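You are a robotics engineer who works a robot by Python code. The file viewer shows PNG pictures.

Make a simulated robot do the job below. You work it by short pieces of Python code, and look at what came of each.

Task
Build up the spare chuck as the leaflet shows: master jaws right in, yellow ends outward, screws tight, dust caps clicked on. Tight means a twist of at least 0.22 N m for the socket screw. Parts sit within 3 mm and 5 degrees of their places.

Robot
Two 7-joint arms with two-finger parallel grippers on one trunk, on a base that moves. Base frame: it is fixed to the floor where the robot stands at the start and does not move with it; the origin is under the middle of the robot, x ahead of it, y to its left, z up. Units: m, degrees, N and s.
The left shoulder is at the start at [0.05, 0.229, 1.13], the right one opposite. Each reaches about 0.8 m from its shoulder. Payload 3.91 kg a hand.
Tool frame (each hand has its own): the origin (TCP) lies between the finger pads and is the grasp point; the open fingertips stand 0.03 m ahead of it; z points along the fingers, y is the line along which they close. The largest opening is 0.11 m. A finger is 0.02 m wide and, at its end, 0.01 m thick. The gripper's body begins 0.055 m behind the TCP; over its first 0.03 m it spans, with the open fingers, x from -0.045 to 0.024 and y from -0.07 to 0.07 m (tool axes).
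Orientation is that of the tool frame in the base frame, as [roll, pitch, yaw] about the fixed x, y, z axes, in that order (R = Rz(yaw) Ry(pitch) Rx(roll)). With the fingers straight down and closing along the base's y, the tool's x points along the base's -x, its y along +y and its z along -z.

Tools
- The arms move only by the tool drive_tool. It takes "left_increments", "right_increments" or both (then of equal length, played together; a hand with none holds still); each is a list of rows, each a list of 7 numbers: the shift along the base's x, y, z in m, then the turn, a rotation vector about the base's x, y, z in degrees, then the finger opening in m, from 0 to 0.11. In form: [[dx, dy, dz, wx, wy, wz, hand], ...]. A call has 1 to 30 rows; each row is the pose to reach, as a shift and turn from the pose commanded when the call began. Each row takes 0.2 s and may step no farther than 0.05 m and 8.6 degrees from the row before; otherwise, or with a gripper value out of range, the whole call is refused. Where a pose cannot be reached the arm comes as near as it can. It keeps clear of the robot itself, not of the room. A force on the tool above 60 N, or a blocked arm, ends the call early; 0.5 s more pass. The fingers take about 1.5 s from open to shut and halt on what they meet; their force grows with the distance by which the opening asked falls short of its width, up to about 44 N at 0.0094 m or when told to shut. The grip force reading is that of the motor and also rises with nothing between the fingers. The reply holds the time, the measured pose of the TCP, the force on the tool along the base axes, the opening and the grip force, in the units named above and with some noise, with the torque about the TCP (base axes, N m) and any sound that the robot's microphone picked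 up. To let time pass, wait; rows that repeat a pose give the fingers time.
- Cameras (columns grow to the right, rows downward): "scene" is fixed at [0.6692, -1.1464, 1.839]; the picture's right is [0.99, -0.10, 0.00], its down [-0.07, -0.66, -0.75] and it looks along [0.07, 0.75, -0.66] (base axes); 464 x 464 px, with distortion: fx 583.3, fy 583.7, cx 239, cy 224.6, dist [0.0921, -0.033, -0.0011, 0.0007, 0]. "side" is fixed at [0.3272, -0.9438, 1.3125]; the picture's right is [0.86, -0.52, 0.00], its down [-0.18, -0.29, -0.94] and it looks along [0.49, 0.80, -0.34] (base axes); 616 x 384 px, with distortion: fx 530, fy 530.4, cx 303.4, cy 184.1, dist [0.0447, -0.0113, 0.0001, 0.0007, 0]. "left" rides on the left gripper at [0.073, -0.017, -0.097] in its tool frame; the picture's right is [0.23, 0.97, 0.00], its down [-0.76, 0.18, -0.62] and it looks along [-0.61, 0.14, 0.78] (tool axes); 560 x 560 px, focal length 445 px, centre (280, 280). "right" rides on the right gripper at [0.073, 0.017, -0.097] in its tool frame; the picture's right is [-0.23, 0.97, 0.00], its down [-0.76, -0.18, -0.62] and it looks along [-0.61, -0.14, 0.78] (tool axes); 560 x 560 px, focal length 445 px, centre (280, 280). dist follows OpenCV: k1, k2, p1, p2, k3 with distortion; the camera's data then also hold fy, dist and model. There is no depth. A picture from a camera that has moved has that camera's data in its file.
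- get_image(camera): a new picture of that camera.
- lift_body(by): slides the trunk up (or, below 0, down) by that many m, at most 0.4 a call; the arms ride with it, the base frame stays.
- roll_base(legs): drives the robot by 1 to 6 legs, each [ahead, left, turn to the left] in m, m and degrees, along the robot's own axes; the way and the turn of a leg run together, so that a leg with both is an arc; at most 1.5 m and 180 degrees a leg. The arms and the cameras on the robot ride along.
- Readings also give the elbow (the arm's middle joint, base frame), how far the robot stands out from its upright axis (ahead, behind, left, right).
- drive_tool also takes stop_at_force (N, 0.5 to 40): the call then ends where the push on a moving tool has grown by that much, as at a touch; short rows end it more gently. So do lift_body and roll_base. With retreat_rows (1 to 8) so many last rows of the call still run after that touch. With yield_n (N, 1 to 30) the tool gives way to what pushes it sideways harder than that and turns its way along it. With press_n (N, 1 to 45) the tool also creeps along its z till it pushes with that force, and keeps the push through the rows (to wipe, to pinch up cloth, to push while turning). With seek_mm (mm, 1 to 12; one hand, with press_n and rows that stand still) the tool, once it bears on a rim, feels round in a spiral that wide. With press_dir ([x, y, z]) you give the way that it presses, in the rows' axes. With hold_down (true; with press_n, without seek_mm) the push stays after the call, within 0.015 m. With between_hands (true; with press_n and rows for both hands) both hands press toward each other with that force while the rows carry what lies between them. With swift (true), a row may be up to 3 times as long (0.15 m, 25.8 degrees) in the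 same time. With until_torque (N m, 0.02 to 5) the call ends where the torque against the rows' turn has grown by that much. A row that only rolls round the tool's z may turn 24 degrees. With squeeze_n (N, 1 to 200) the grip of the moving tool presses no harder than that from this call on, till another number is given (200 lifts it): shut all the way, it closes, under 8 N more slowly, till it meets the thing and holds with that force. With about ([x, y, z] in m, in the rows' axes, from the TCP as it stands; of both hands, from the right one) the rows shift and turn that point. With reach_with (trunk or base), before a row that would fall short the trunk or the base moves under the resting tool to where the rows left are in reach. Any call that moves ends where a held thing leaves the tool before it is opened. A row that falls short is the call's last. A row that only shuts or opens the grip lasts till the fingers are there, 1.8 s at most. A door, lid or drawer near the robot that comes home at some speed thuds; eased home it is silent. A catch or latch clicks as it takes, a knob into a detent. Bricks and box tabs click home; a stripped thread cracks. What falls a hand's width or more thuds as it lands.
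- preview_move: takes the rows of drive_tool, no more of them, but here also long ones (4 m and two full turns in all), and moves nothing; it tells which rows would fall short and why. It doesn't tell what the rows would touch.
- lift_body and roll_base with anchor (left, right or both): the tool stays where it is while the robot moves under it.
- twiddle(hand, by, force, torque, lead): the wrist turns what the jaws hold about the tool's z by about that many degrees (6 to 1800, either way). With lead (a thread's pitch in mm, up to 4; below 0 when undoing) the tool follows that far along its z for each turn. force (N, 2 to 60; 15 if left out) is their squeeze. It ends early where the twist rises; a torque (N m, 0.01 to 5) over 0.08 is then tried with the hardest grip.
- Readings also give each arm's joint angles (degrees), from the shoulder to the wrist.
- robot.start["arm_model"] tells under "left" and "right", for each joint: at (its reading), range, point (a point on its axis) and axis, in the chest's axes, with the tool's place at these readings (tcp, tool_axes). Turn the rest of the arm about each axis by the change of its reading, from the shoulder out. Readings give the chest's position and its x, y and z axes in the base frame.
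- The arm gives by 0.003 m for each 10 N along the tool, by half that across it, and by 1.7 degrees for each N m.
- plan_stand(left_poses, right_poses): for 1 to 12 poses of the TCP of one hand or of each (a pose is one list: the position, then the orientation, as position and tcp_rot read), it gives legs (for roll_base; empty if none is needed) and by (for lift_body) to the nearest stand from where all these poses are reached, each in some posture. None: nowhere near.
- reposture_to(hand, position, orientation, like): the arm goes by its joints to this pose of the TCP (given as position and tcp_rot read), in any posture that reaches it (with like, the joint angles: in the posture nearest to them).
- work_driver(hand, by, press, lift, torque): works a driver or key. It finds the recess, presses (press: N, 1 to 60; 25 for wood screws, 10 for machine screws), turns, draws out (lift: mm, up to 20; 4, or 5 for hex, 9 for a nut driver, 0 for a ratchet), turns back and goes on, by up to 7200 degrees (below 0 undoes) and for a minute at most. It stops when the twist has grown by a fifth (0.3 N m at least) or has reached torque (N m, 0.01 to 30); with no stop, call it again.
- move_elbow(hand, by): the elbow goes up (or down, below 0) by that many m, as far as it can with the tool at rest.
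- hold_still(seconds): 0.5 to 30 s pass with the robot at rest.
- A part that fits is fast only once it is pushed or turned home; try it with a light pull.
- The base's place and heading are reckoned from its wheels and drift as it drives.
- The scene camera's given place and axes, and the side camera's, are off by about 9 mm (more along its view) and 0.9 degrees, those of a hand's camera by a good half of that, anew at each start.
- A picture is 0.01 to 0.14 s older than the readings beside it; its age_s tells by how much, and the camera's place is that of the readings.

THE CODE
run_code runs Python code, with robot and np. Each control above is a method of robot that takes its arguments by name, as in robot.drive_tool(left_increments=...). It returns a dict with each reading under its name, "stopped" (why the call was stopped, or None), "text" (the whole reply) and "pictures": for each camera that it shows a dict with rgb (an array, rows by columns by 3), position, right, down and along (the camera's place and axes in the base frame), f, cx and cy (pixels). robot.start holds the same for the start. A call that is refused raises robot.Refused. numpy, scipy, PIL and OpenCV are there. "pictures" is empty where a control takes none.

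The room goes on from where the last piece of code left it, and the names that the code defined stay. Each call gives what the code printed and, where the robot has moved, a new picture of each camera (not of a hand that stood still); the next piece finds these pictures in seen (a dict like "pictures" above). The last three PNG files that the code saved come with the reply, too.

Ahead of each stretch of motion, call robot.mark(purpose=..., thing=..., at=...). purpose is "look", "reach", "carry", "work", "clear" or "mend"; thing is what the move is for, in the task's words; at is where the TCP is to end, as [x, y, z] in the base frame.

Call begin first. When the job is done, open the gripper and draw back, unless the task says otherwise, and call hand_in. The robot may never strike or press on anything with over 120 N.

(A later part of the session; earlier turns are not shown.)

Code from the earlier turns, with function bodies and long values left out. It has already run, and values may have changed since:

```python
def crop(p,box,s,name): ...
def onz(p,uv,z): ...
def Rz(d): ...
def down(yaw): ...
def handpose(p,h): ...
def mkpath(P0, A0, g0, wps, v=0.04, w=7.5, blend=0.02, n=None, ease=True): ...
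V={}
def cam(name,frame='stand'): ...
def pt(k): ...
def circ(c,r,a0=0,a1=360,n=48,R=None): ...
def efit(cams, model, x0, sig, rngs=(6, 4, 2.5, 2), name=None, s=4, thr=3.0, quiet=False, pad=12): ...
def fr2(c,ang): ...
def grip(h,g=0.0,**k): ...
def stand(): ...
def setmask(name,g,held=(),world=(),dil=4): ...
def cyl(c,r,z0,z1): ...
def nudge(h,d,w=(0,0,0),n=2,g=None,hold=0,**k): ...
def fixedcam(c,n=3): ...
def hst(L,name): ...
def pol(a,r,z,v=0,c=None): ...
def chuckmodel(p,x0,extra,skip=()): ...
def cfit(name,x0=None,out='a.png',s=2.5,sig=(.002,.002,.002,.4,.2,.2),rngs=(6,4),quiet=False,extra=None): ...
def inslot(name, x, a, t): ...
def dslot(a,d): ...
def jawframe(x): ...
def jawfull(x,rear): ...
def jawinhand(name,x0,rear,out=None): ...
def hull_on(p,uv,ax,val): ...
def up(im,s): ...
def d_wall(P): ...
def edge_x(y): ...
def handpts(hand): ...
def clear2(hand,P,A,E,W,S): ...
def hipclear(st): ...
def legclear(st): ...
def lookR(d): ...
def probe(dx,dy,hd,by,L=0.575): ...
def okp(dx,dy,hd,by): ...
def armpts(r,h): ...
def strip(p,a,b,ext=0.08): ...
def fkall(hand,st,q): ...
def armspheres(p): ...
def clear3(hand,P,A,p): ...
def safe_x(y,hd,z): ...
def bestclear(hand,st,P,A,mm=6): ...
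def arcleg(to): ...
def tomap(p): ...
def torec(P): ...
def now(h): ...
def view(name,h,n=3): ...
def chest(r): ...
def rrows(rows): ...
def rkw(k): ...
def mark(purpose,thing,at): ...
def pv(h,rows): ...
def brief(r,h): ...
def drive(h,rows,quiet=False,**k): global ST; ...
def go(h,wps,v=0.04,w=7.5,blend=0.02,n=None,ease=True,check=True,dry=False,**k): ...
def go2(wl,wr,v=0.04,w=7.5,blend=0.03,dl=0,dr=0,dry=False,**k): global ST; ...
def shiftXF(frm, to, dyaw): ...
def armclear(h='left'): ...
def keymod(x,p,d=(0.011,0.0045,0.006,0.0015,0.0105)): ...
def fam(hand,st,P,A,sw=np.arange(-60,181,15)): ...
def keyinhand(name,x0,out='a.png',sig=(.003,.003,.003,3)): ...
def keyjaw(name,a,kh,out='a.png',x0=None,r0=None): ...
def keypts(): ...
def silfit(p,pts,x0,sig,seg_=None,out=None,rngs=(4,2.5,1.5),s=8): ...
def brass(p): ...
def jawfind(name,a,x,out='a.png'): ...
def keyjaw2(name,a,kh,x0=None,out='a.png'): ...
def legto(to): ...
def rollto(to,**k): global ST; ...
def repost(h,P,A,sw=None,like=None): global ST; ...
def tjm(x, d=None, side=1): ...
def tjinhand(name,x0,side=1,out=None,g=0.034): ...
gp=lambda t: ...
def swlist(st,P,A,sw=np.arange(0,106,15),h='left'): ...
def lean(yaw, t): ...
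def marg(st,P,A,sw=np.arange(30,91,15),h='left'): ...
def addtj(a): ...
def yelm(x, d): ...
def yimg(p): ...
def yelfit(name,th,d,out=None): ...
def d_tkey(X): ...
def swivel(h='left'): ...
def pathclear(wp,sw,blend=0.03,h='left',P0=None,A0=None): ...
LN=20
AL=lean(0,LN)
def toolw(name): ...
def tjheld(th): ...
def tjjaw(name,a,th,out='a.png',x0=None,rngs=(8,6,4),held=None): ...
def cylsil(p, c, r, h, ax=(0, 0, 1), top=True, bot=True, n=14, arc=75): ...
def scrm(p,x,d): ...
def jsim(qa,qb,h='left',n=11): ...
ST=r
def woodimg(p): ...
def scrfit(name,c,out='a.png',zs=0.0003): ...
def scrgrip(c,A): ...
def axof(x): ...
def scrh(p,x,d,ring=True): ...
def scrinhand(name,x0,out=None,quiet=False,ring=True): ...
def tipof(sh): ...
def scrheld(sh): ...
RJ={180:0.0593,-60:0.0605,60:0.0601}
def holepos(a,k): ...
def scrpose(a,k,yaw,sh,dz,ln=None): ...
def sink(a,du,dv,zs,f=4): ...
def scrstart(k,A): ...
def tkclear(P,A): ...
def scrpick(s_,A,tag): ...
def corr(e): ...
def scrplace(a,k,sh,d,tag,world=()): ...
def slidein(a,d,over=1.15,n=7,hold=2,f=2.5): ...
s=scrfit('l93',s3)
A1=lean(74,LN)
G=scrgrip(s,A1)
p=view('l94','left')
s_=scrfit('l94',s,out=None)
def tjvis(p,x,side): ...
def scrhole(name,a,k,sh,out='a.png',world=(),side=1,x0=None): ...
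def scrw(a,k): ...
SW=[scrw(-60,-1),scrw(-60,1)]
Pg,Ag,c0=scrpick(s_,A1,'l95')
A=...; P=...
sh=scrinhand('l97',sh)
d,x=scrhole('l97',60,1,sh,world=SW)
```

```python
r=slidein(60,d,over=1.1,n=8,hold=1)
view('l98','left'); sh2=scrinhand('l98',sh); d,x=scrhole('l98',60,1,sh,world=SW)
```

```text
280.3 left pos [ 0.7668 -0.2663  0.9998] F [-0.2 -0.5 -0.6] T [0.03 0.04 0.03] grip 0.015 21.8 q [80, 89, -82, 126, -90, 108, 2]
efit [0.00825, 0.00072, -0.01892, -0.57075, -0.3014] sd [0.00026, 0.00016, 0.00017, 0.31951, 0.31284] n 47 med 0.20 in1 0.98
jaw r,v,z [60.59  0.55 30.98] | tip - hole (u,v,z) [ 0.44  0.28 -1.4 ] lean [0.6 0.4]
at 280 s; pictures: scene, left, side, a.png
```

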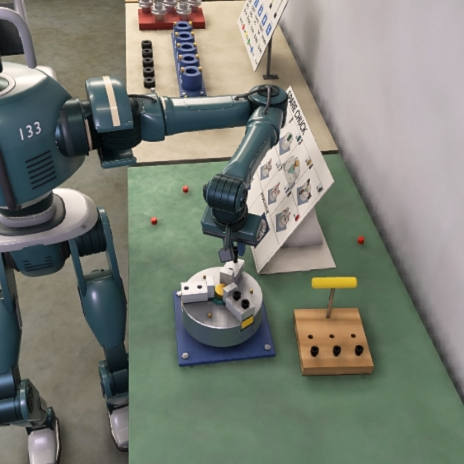

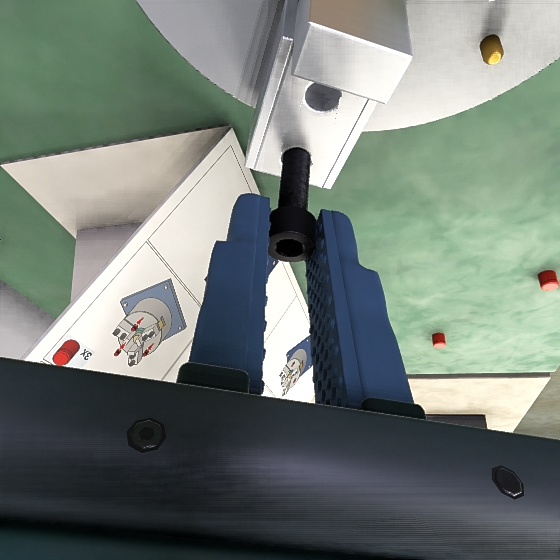

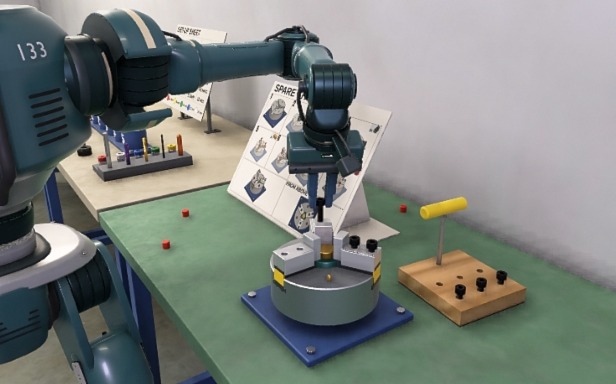

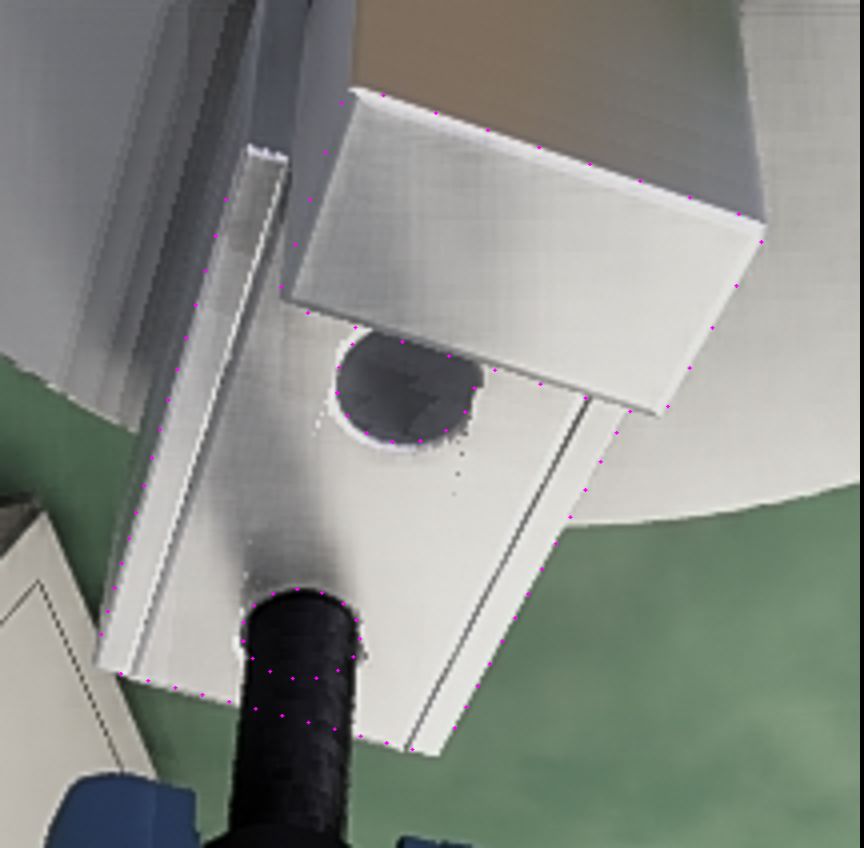

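```python
r=sink(60,-0.6,-0.2,[2,5,9,14,18,21,23,24.5,26,27.5],f=5)
view('l99','left'); d,x=scrhole('l99',60,1,sh,world=SW)
```

```text
STOP: stopped in row 7 (left hand): the force on the tool changed by as much as was asked; the commanded pose now li
282.2 left pos [ 0.7643 -0.2662  0.9822] F [0.1 0.3 0.2] T [ 0.02 -0.05 -0.01] grip 0.015 21.6 q [78, 89, -83, 126, -92, 106, 2]
jaw r,v,z [60.54  0.68 30.77] | tip - hole (u,v,z) [ -0.19   1.18 -18.77] lean [0.4 0.5]
at 282 s; pictures: scene, left, side, a.png
```

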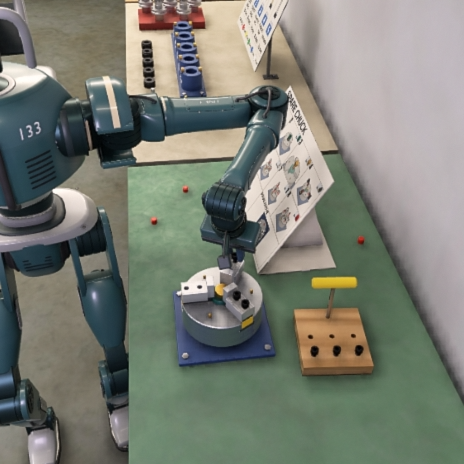

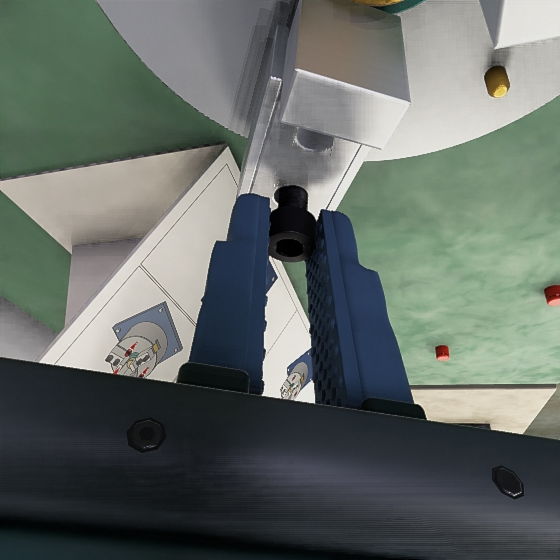

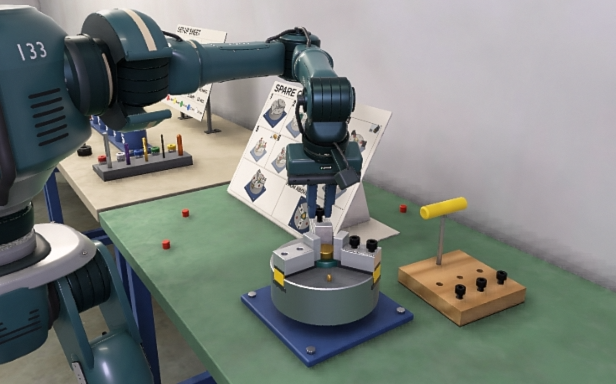

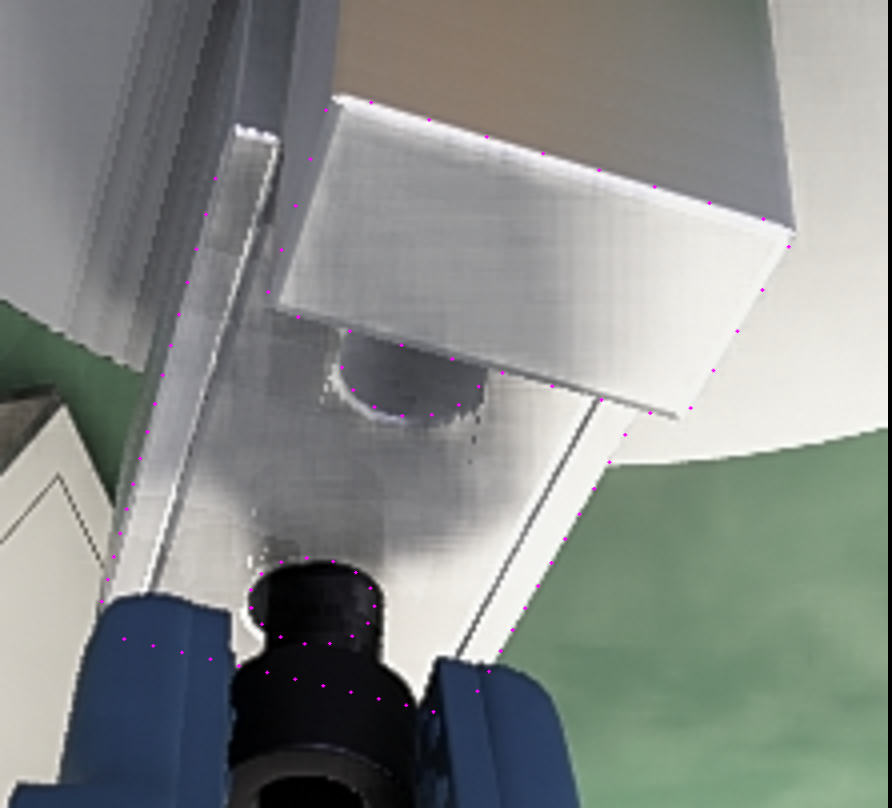

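```python
r=slidein(60,[-0.1,1.2],over=1.1,n=6,hold=4,f=3)
view('l100','left'); d,x=scrhole('l100',60,1,sh,world=SW)
```

```text
284.4 left pos [ 0.7657 -0.268   0.9826] F [-0.1  3.3  1.6] T [0.1  0.03 0.04] grip 0.015 21.3 q [78, 88, -83, 126, -92, 106, 1]
jaw r,v,z [60.41  0.46 30.93] | tip - hole (u,v,z) [ -0.19   0.54 -18.86] lean [0.4 0.3]
at 284 s; pictures: scene, side, a.png
```

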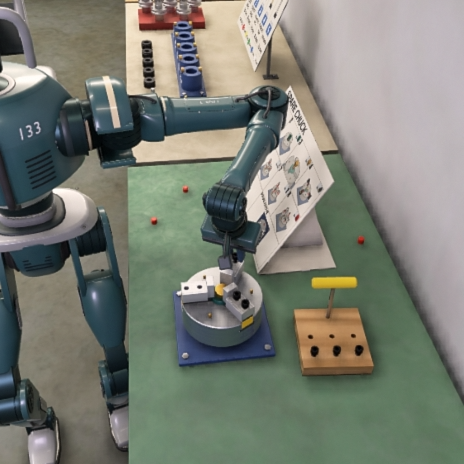

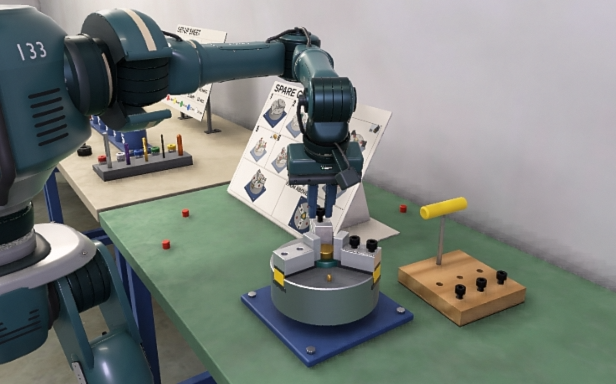

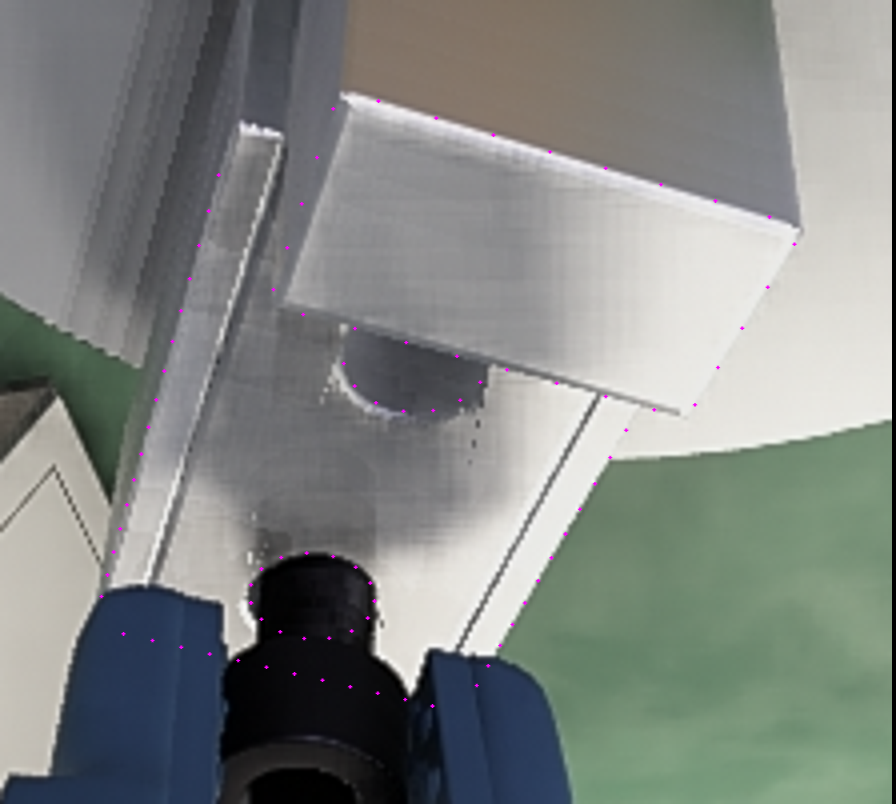

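```python
r=slidein(60,[-1.2,0.1],over=1.0,n=7,hold=3,f=3)
view('l101','left'); sh2=scrinhand('l101',sh); d,x=scrhole('l101',60,1,sh,world=SW)
```

```text
286.7 left pos [ 0.768  -0.2663  0.9799] F [ 1.3 -0.2 -0.8] T [ 0.01  0.01 -0.01] grip 0.015 21.4 q [78, 89, -83, 126, -93, 105, 1]
efit [0.00823, 0.00077, -0.01888, -1.07821, 0.06942] sd [0.00026, 0.00015, 0.00017, 0.33133, 0.37299] n 38 med 0.32 in1 0.84
jaw r,v,z [60.87  0.63 30.6 ] | tip - hole (u,v,z) [  0.57  -0.11 -21.84] lean [0.6 0.4]
at 287 s; pictures: scene, side, a.png
```

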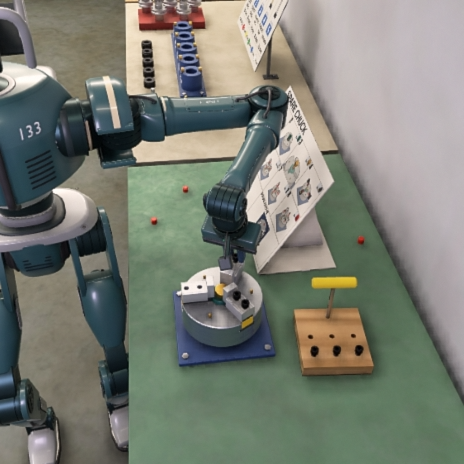

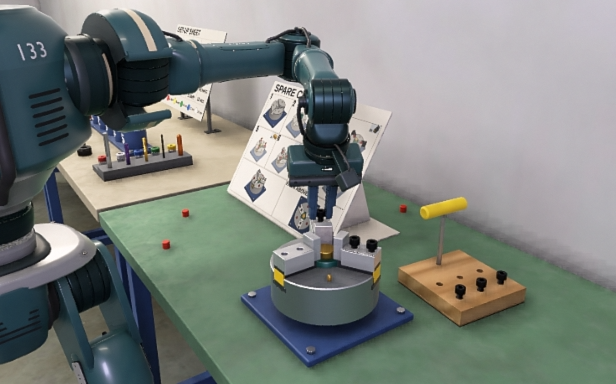

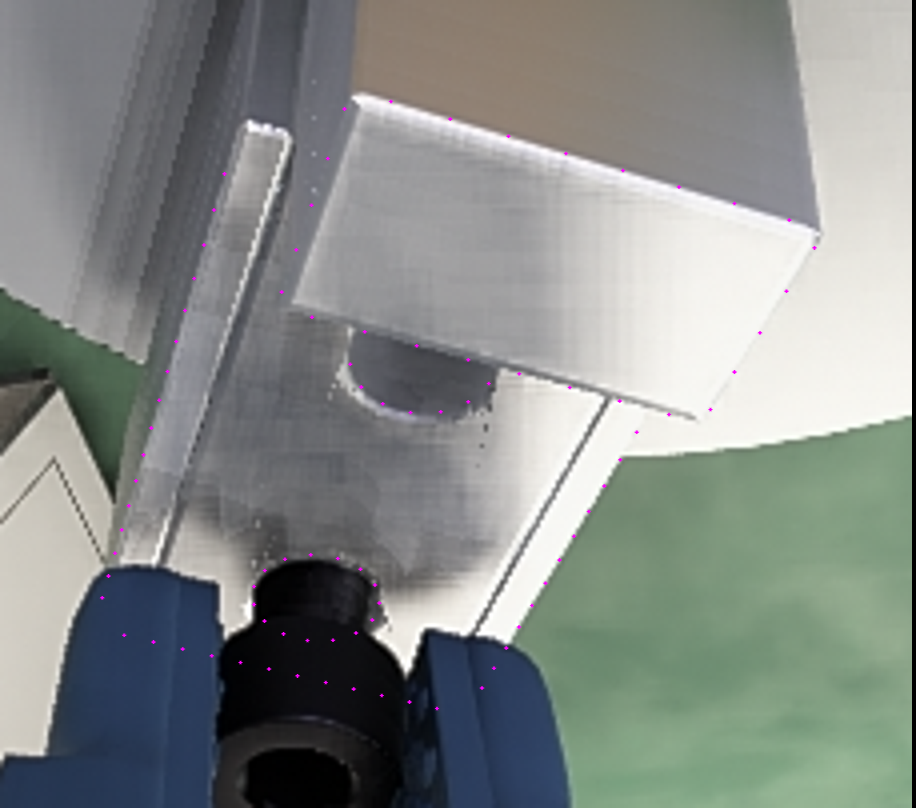

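```python
r=sink(60,-0.2,0,[1,2.5,4,5.5,7],f=5)
view('l102','left'); d,x=scrhole('l102',60,1,sh,world=SW,out=None)
SW.append(scrw(60,1))
for k,yaw in((4,62.75),(5,2.75),(6,2.75),(6,30)):
    A_=down(yaw); c,G,H=scrstart(k,A_); print(k,yaw,[round(float(tkclear(G+[0,0,z],A_)),3) for z in(0,0.02,0.04,0.06)],marg(stand(),G,A_))
for k in(-1,1): print(marg(stand(),holepos(180,k)+[0,0,0.035],down(2.75)),marg(stand(),holepos(180,k)+[0,0,0.07],down(2.75)))
```

```text
STOP: stopped in row 5 (left hand): the force on the tool changed by as much as was asked; the commanded pose now li
288.2 left pos [ 0.7674 -0.2661  0.9773] F [0.  2.5 0.9] T [ 0.06 -0.03  0.02] grip 0.015 21.4 q [77, 89, -83, 126, -93, 105, 1]
jaw r,v,z [60.56 -0.35 30.84] | tip - hole (u,v,z) [  1.37   0.44 -24.93] lean [0.3 0.5]
4 62.75 [0.033, 0.033, 0.04, 0.053] (75, 42, 69, -37)
5 2.75 [0.017, 0.014, 0.024, 0.041] (75, 42, 55, -107)
6 2.75 [0.021, 0.018, 0.027, 0.043] (75, 33, 35, -121)
6 30 [0.017, 0.013, 0.024, 0.041] (75, 33, 35, -94)
(90, 12, 131, -49) (90, 12, 131, -49)
(90, 9, 134, -43) (90, 9, 134, -43)
at 288 s; pictures: scene, left, side
```

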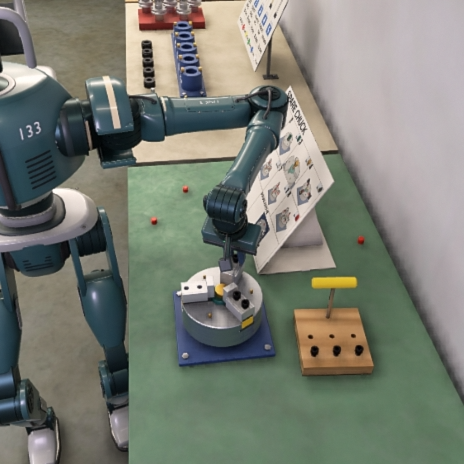

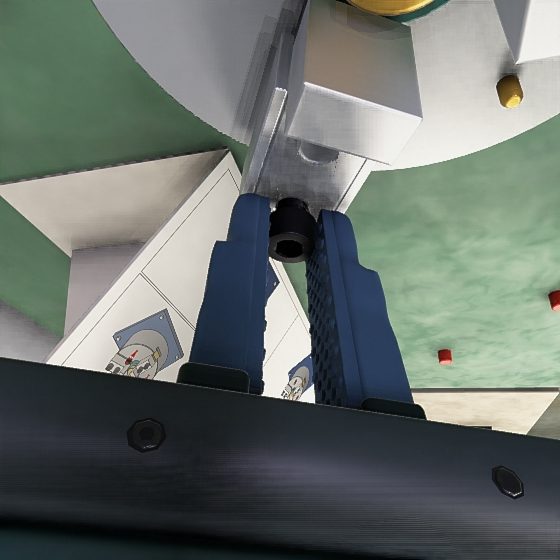

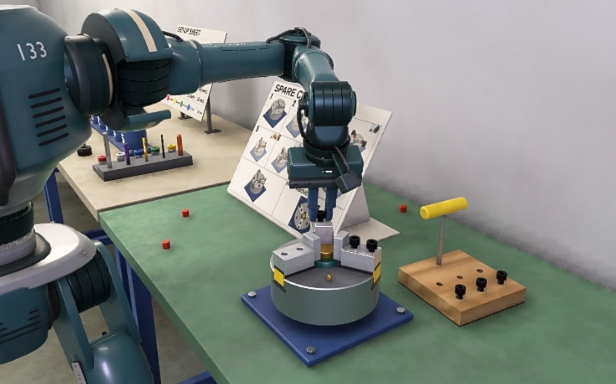

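```python
mark('clear','socket screw',np.array([0.77,-0.275,1.01]))
r=grip('left',0.027); P,A=now('left')
LN=0; AL=lean(0,0); A1=down(62.75); s5,G,H=scrstart(5,A1)
mark('reach','socket screw',G)
wp=[(P+[0.0,-0.004,0.034],lean(66,19),0.028),([0.85,-0.41,1.012],lean(64,8),0.028),(H+[-0.02,-0.005,0.035],A1,0.028),(H,A1,0.028)]
print(min(tkclear(P_,A_) for P_,A_,g_ in mkpath(P,A,0.028,wp,blend=0.025)))
r=go('left',wp,blend=0.025)
p=view('l103','left'); setmask('l103',0.028,dil=1); s=scrfit('l103',s5)
```

```text
288.8 left pos [ 0.7662 -0.2673  0.976 ] F [0.2 0.1 0.3] T [ 0.02 -0.   -0.03] grip 0.027 0.1 q [77, 88, -83, 126, -93, 105, 2]
0.03590915710850549
291.4 left pos [ 0.9577 -0.4435  0.9189] F [-0.1 -0.4  0.2] T [0.02 0.01 0.02] grip 0.0283 0.0 q [73, 65, -79, 58, -94, 83, -47]
  cam-tcp [ 0.9583 -0.4437  0.9191] yaw 62.54 z-axis [-0.0035 -0.0025 -1.    ]
efit [0.9586, -0.44292, 0.86457] sd [7e-05, 0.00016, 0.00028] n 40 med 0.16 in1 0.97
at 291 s; pictures: scene, left, side, a.png
```

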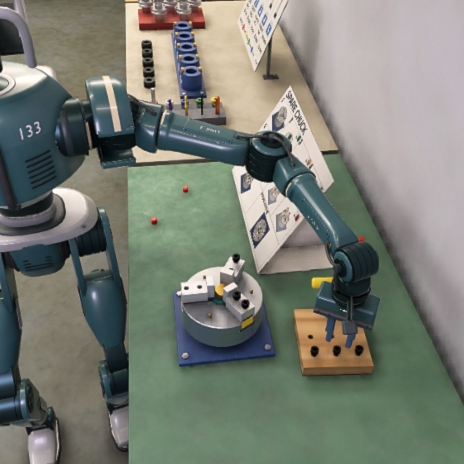

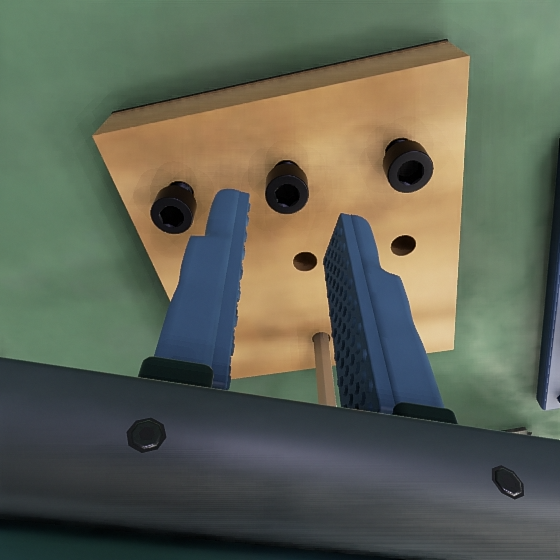

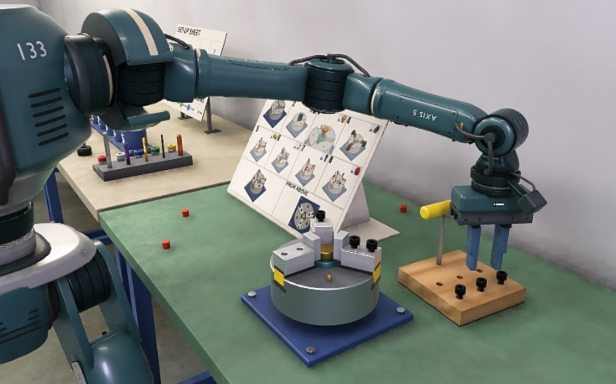

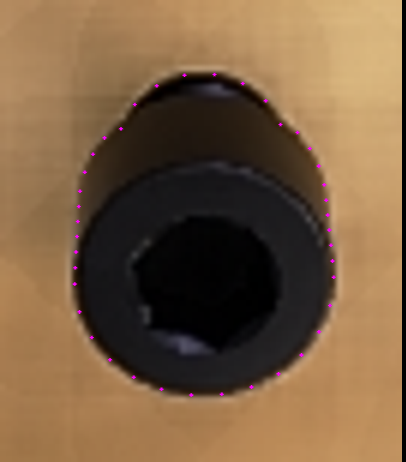

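```python
def fetch(s,A1,a,k,yaw,mid,tag,dz=0.005):
    G=scrgrip(s,A1); r=go('left',[(G,A1,0.028)],v=0.02)
    p=view(tag,'left'); P,A=handpose(p,'left'); setmask(tag,0.028,dil=1); s_=scrfit(tag,s,out=None)
    print('head top in tool',(A.T@(s_-P)*1000).round(2))
    Pg,Ag,c0=scrpick(s_,A1,tag+'g')
    if not(ST['left_grip_width']<0.0165 and ST['left_gripper_force']>12): print('NO GRIP'); return None
    sh=np.r_[c0[0]+0.0008,0.0006,c0[2],0,0]
    Pt,At=scrpose(a,k,yaw,sh,dz); mark('carry','socket screw',Pt-[0,0,0.03])
    r=go('left',[(Pg+[0,0,0.03],Ag,None)],v=0.02,stop_at_force=10)
    wp=mid(Pg,Pt,At)+[(Pt,At,None)]
    P,A=now('left'); c=min(tkclear(P_,A_) for P_,A_,g_ in mkpath(P,A,0.028,wp,blend=0.02)); print('tkey',c)
    if c<0.012: return None
    r=go('left',wp,blend=0.02)
    view(tag+'h','left'); sh=scrinhand(tag+'h',sh,out='b.png')
    d,x=scrhole(tag+'h',a,k,sh,world=SW); return sh,d,x
mid=lambda Pg,Pt,At:[(Pg+[-0.025,0,0.085],At,None),([0.86,-0.405,1.03],At,None),(Pt+[0.02,-0.008,0.022],At,None)]
sh,d,x=fetch(s,A1,60,-1,62.75,mid,'l104')
```

```text
292.6 left pos [ 0.9594 -0.442   0.8821] F [-0.2  0.3 -0.6] T [-0.01  0.    0.02] grip 0.0283 0.0 q [69, 64, -79, 55, -93, 78, -48]
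  cam-tcp [ 0.9597 -0.4421  0.8821] yaw 63.11 z-axis [-0.0022 -0.0041 -1.    ]
efit [0.95916, -0.44385, 0.86431] sd [7e-05, 0.00018, 0.00026] n 40 med 0.15 in1 0.97
head top in tool [ 1.72 -0.26 17.76]
294.8 left pos [ 0.9581 -0.4429  0.8844] F [-0.2 -0.3 -0.1] T [0.02 0.02 0.  ] grip 0.0154 21.4 q [69, 63, -79, 55, -93, 78, -48]
head top in hand [  0.03  -0.91 -20.77]
296.5 left pos [ 0.9583 -0.4417  0.9146] F [0.3 0.2 0.7] T [ 0.01 -0.    0.01] grip 0.0154 21.2 q [72, 65, -78, 58, -94, 82, -46]
  cam-tcp [ 0.958  -0.4433  0.9143] yaw 63.17 z-axis [-0.0004 -0.0038 -1.    ]
tkey 0.039157094251840455
STOP: stopped in row 7 (left hand): the held thing left the tool; the commanded pose is now the measured one
298.3 left pos [ 0.8637 -0.4038  1.0217] F [ 0.5  0.2 -0.2] T [-0.03  0.03  0.03] grip 0.0 8.0 q [79, 78, -73, 92, -92, 96, -26]
  cam-tcp [ 0.8648 -0.4042  1.0221] yaw 62.52 z-axis [ 0.0057 -0.0024 -1.    ]
efit [0.00103, 0.00055, -0.02075, -0.8469, 0.08238] sd [0.00044, 0.00028, 0.0002, 0.6403, 1.44212] n 8 med 0.79 in1 0.62
jaw r,v,z [62.3   0.52 31.82] | tip - hole (u,v,z) [ -60.9  -154.95   20.44] lean [0.1 1.2]
at 298 s; pictures: scene, left, side, b.png, a.png
```

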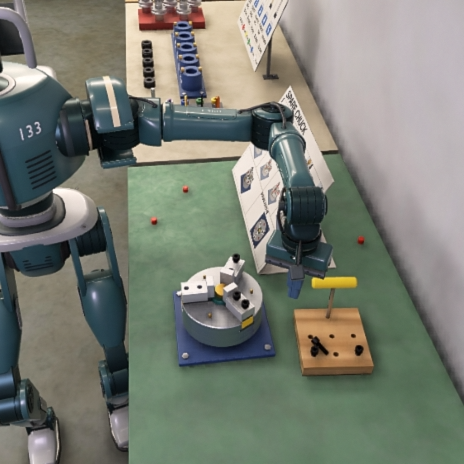

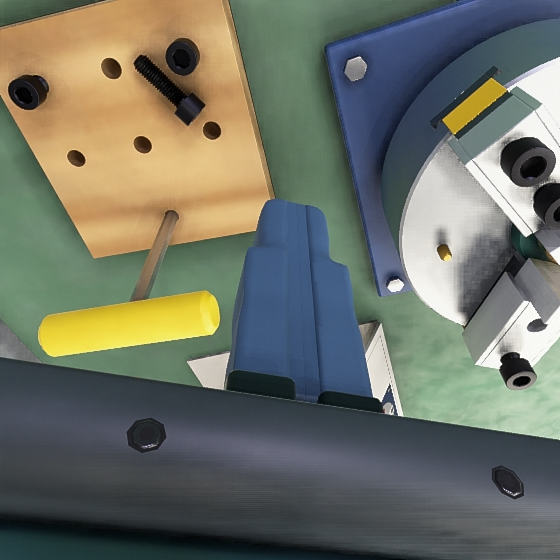

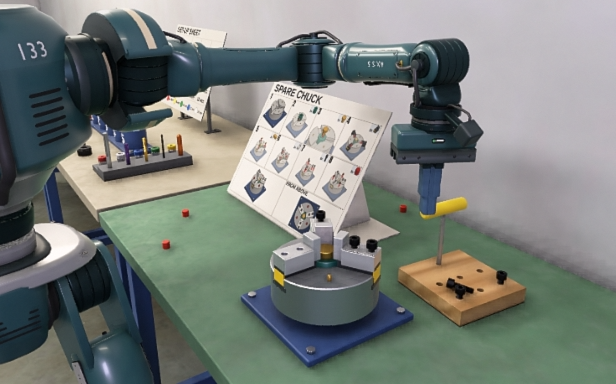

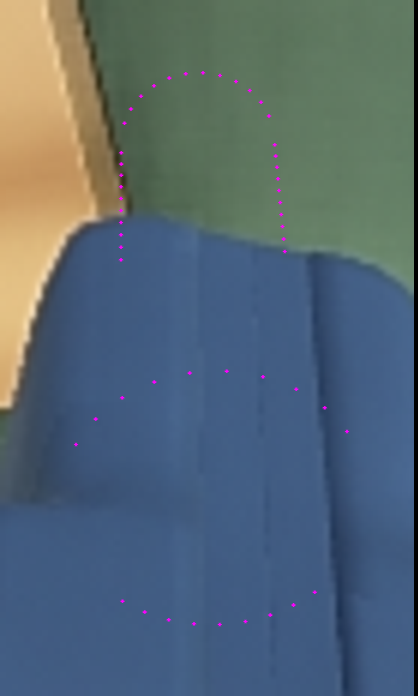

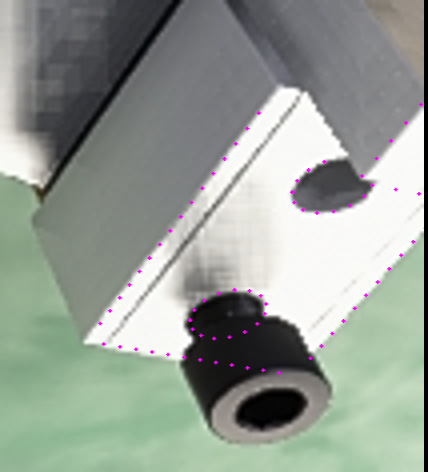

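```python
print(ST['text'][-600:])
p=cam('l104h'); crop(p,(90,20,250,170),6,'a.png')
q=cam('l104g'); crop(q,(200,150,380,300),5,'b.png')
hd_=onz(p,(190,108),0.8463+0.008); tp_=onz(p,(140,60),0.8463+0.005); print(hd_,tp_,np.linalg.norm(hd_-tp_),np.degrees(np.arctan2(*(hd_-tp_)[1::-1])))
q=fixedcam('side'); crop(q,(420,255,520,315),10,'c.png')
```

```text
, 0.01, 0.05]
right_grip_width: 0.0408
right_gripper_force: 0.2
right_joint angles: [116.6, 79.4, -91.8, 120.3, -72.7, 108.3, 13.3]
right_elbow: [-0.1777, -0.3337, 1.2207]
left joints allow a turn about the tool's z of: [140.0, -190.0]
trunk travel left (down, up): [-0.407, 0.096]
robot x, y, heading: [0.3007, -0.0889, -75.9]
stands out: [0.522, 0.295, 0.584, 0.592]
chest position: [0.3053, -0.088, 1.1864]
chest axes: [[0.2466, -0.9691, -0.0001], [0.9691, 0.2466, 0.0], [0.0001, -0.0001, 1.0]]
stopped in row 7 (left hand): the held thing left the tool; the commanded pose is now the measured one
[ 0.921  -0.4129  0.8543] [ 0.939  -0.4431  0.8513] 0.035264813462435374 120.93917794390032
at 298 s; pictures: a.png, b.png, c.png
```

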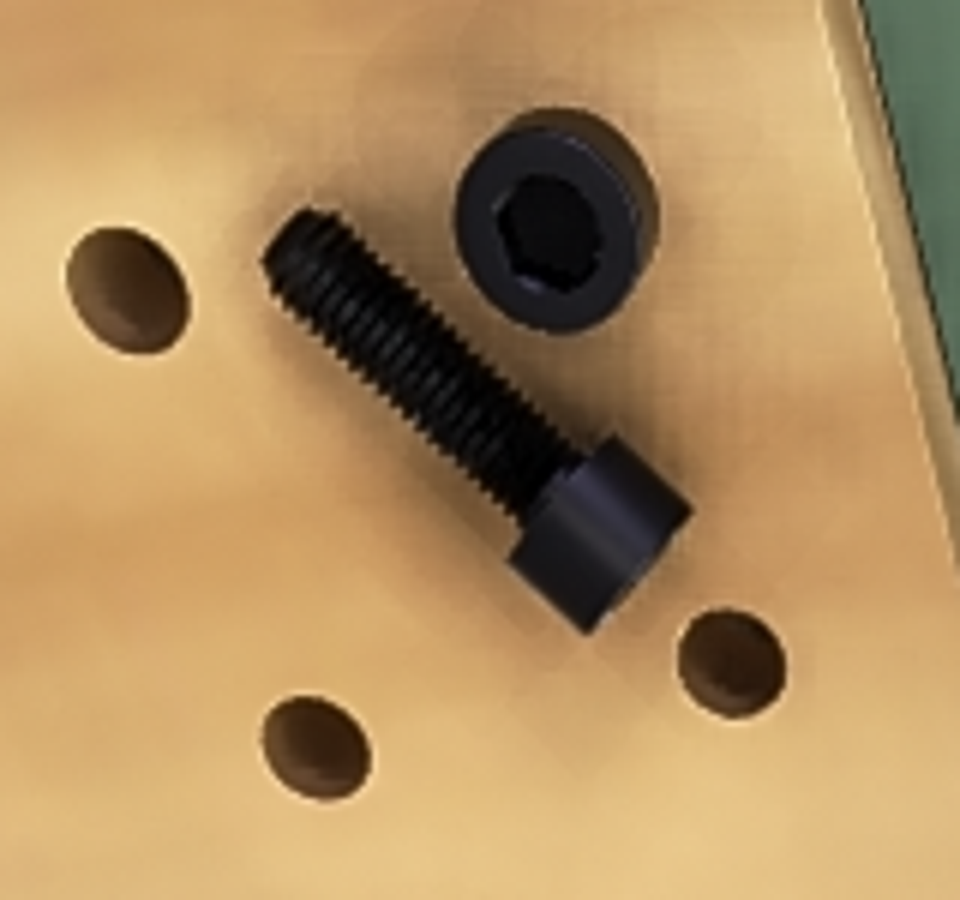

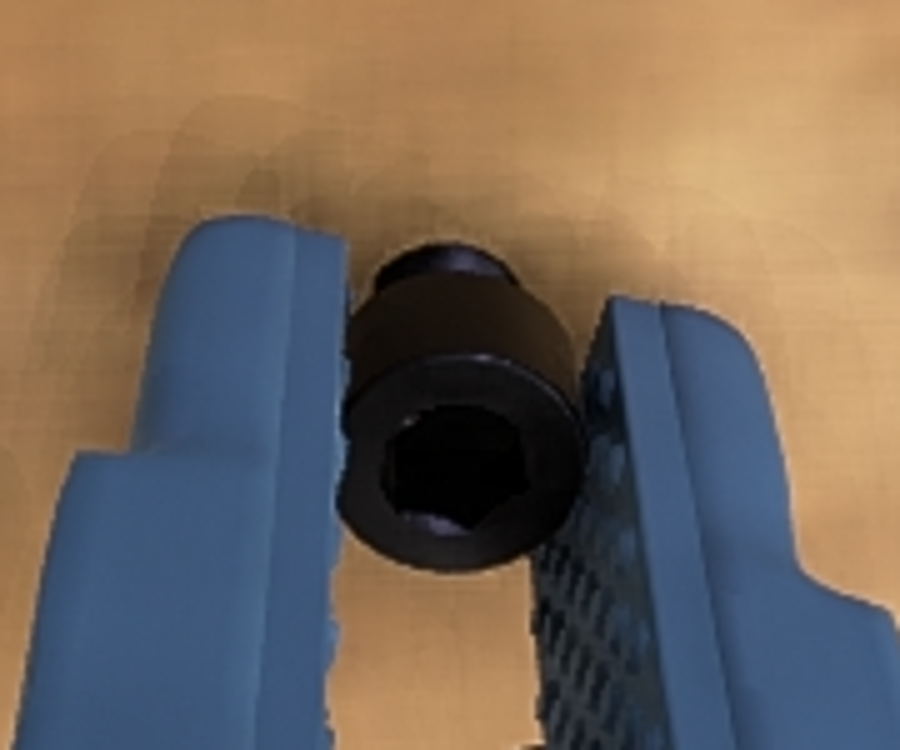

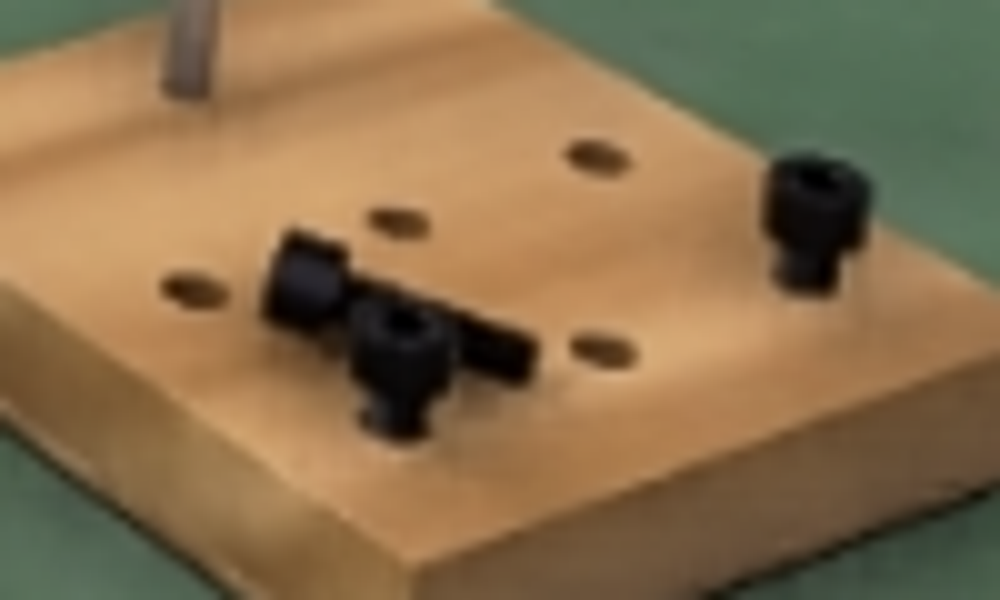

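```python
def scrgrip(c,A): return np.array([c[0],c[1],c[2]-0.005])-A[:,2]*0.0215
A1=down(38); s4,G,H=scrstart(4,A1); H=H+[0,0,0.003]
mark('reach','socket screw',G)
wp=[(H+[-0.012,0.003,0.035],A1,0.026),(H,A1,0.026)]
P,A=now('left'); print(min(tkclear(P_,A_) for P_,A_,g_ in mkpath(P,A,0.028,wp,blend=0.025)))
r=go('left',wp,blend=0.025)
p=view('l105','left')
LY=[np.vstack([circ(hd_+[0,0,z],0.0095) for z in(-0.006,0.006)]+[circ(tp_+[0,0,z],0.006) for z in(-0.004,0.004)])]
setmask('l105',0.026,world=LY,dil=1); s=scrfit('l105',s4)
```

```text
0.032107020285268226
300.1 left pos [ 0.9138 -0.4408  0.9133] F [-0.8 -0.2  0.4] T [-0.01 -0.04 -0.02] grip 0.0265 0.0 q [70, 68, -77, 71, -95, 82, -62]
  cam-tcp [ 0.9141 -0.4416  0.9119] yaw 38.34 z-axis [-0.0002  0.0017 -1.    ]
efit [0.91361, -0.44277, 0.86461] sd [0.00011, 0.00014, 0.00029] n 32 med 0.21 in1 0.97
at 300 s; pictures: scene, left, side, a.png
```

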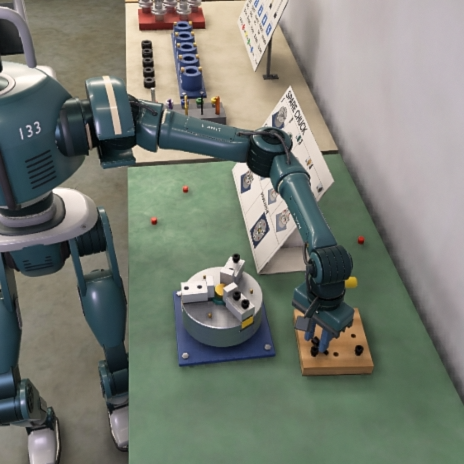

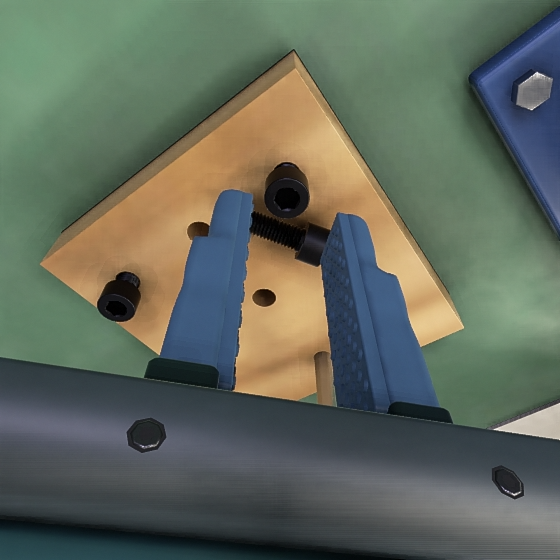

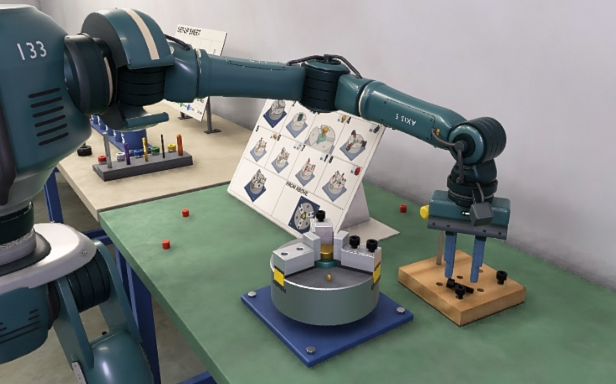

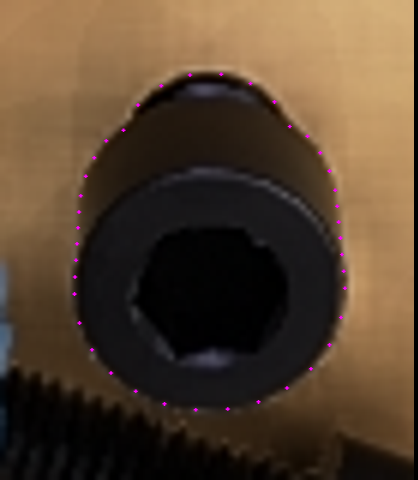

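```python
G=scrgrip(s,A1)+A1[:,0]*0.001+[0,0,0.0007]
r=go('left',[(G,A1,0.026)],v=0.018,stop_at_force=6)
p=view('l106','left'); P,A=handpose(p,'left'); setmask('l106',0.026,world=LY,dil=1); s_=scrfit('l106',s,out=None)
print('head top in tool',(A.T@(s_-P)*1000).round(2)); crop(p,(200,150,380,330),5,'a.png')
```

```text
301.7 left pos [ 0.9123 -0.4442  0.8842] F [-0.  -0.6  0.3] T [-0.   -0.01  0.02] grip 0.0265 0.1 q [67, 66, -78, 68, -95, 79, -62]
  cam-tcp [ 0.9105 -0.4448  0.8831] yaw 37.82 z-axis [-0.0017 -0.0014 -1.    ]
efit [0.91204, -0.4429, 0.8644] sd [0.00013, 0.00016, 0.00029] n 30 med 0.33 in1 0.90
head top in tool [-2.43  0.58 18.74]
at 302 s; pictures: scene, left, side, a.png
```

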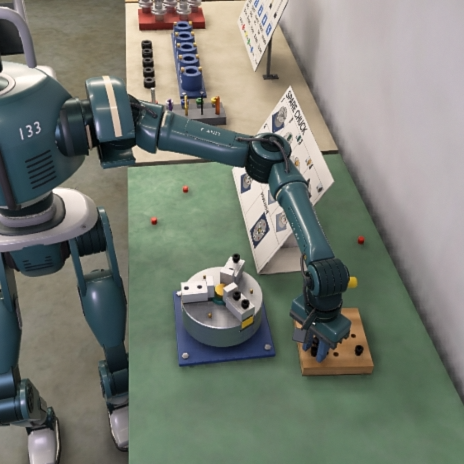

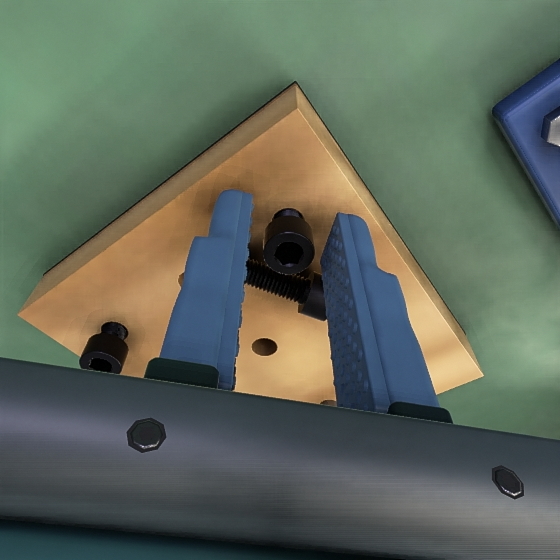

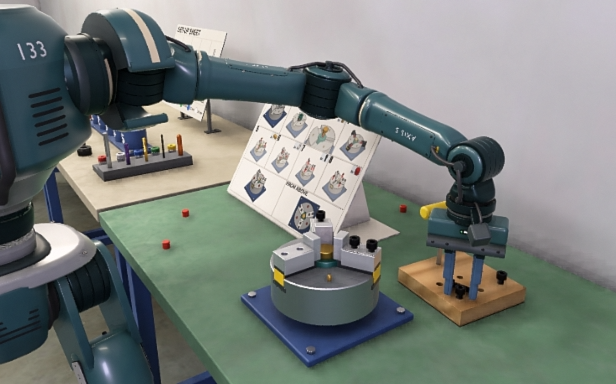

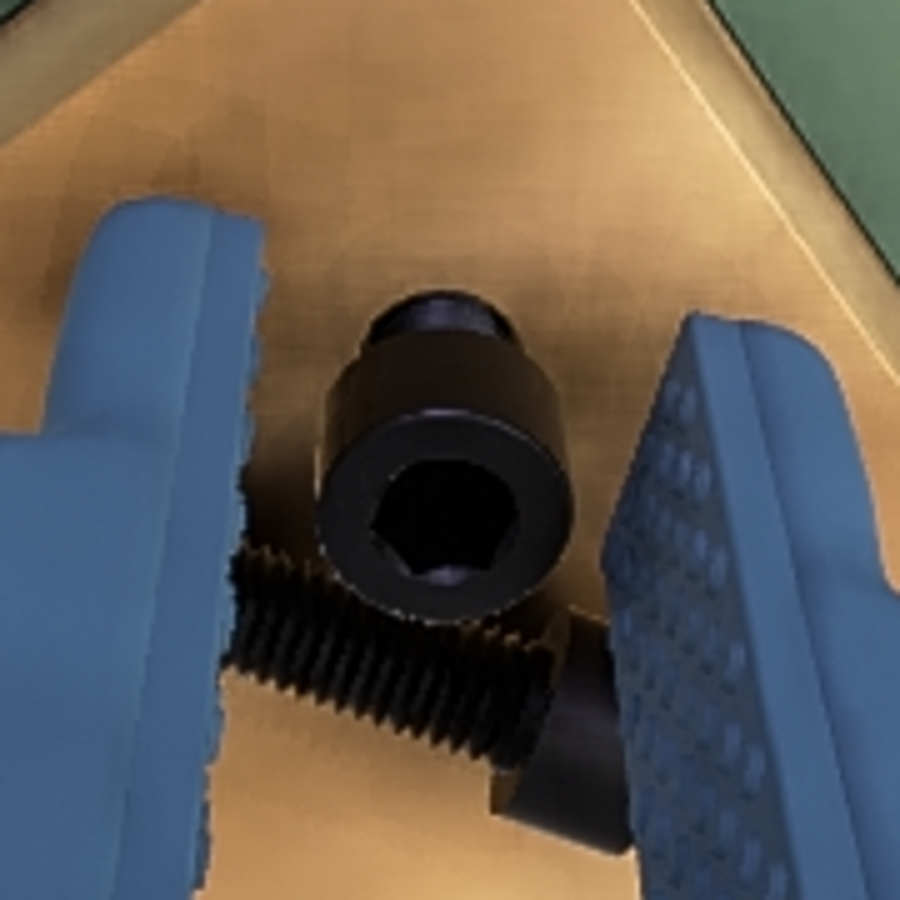

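```python
e=scrgrip(s_,A)-P; r=nudge('left',e*[0.6,0.6,0.9],n=2)
r=grip('left',0.0,squeeze_n=20)
p=view('l107','left'); Pg,Ag=handpose(p,'left'); c0=AL@(Ag.T@(s_-Pg)); print('head top in hand',(c0*1000).round(2))
mark('carry','socket screw',holepos(60,-1)+[0,0,0.032])
r=go('left',[(Pg+[0,0,0.034],Ag,None)],v=0.02,stop_at_force=10)
view('l108','left'); sh=scrinhand('l108',np.r_[c0[0]+0.0005,0.0006,c0[2],0,0],out='b.png')
hst([np.array(crop(V[n],(220,140,360,300),5,'a.png')) for n in('l107','l108')],'a.png')
```

```text
302.3 left pos [ 0.912  -0.4425  0.8837] F [ 0.1 -0.3  0.1] T [ 0.01  0.02 -0.01] grip 0.0265 0.1 q [67, 66, -78, 68, -95, 78, -62]
303.5 left pos [ 0.9131 -0.4427  0.8822] F [-0.5 -0.1 -0.1] T [ 0.01 -0.02 -0.03] grip 0.0154 17.1 q [67, 66, -78, 68, -95, 78, -62]
head top in hand [  0.7   -0.7  -17.13]
305.3 left pos [ 0.912  -0.4416  0.916 ] F [-0.4 -0.3 -0.4] T [ 0.03 -0.    0.01] grip 0.0136 18.4 q [70, 68, -76, 71, -95, 83, -62]
  cam-tcp [ 0.9115 -0.4428  0.9159] yaw 37.78 z-axis [-0.0025 -0.0033 -1.    ]
efit [0.00139, 0.00054, -0.01709, -0.47478, -0.56374] sd [0.00024, 0.00023, 0.00019, 0.40681, 0.39823] n 31 med 0.67 in1 0.65
at 305 s; pictures: scene, left, side, b.png, a.png
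```

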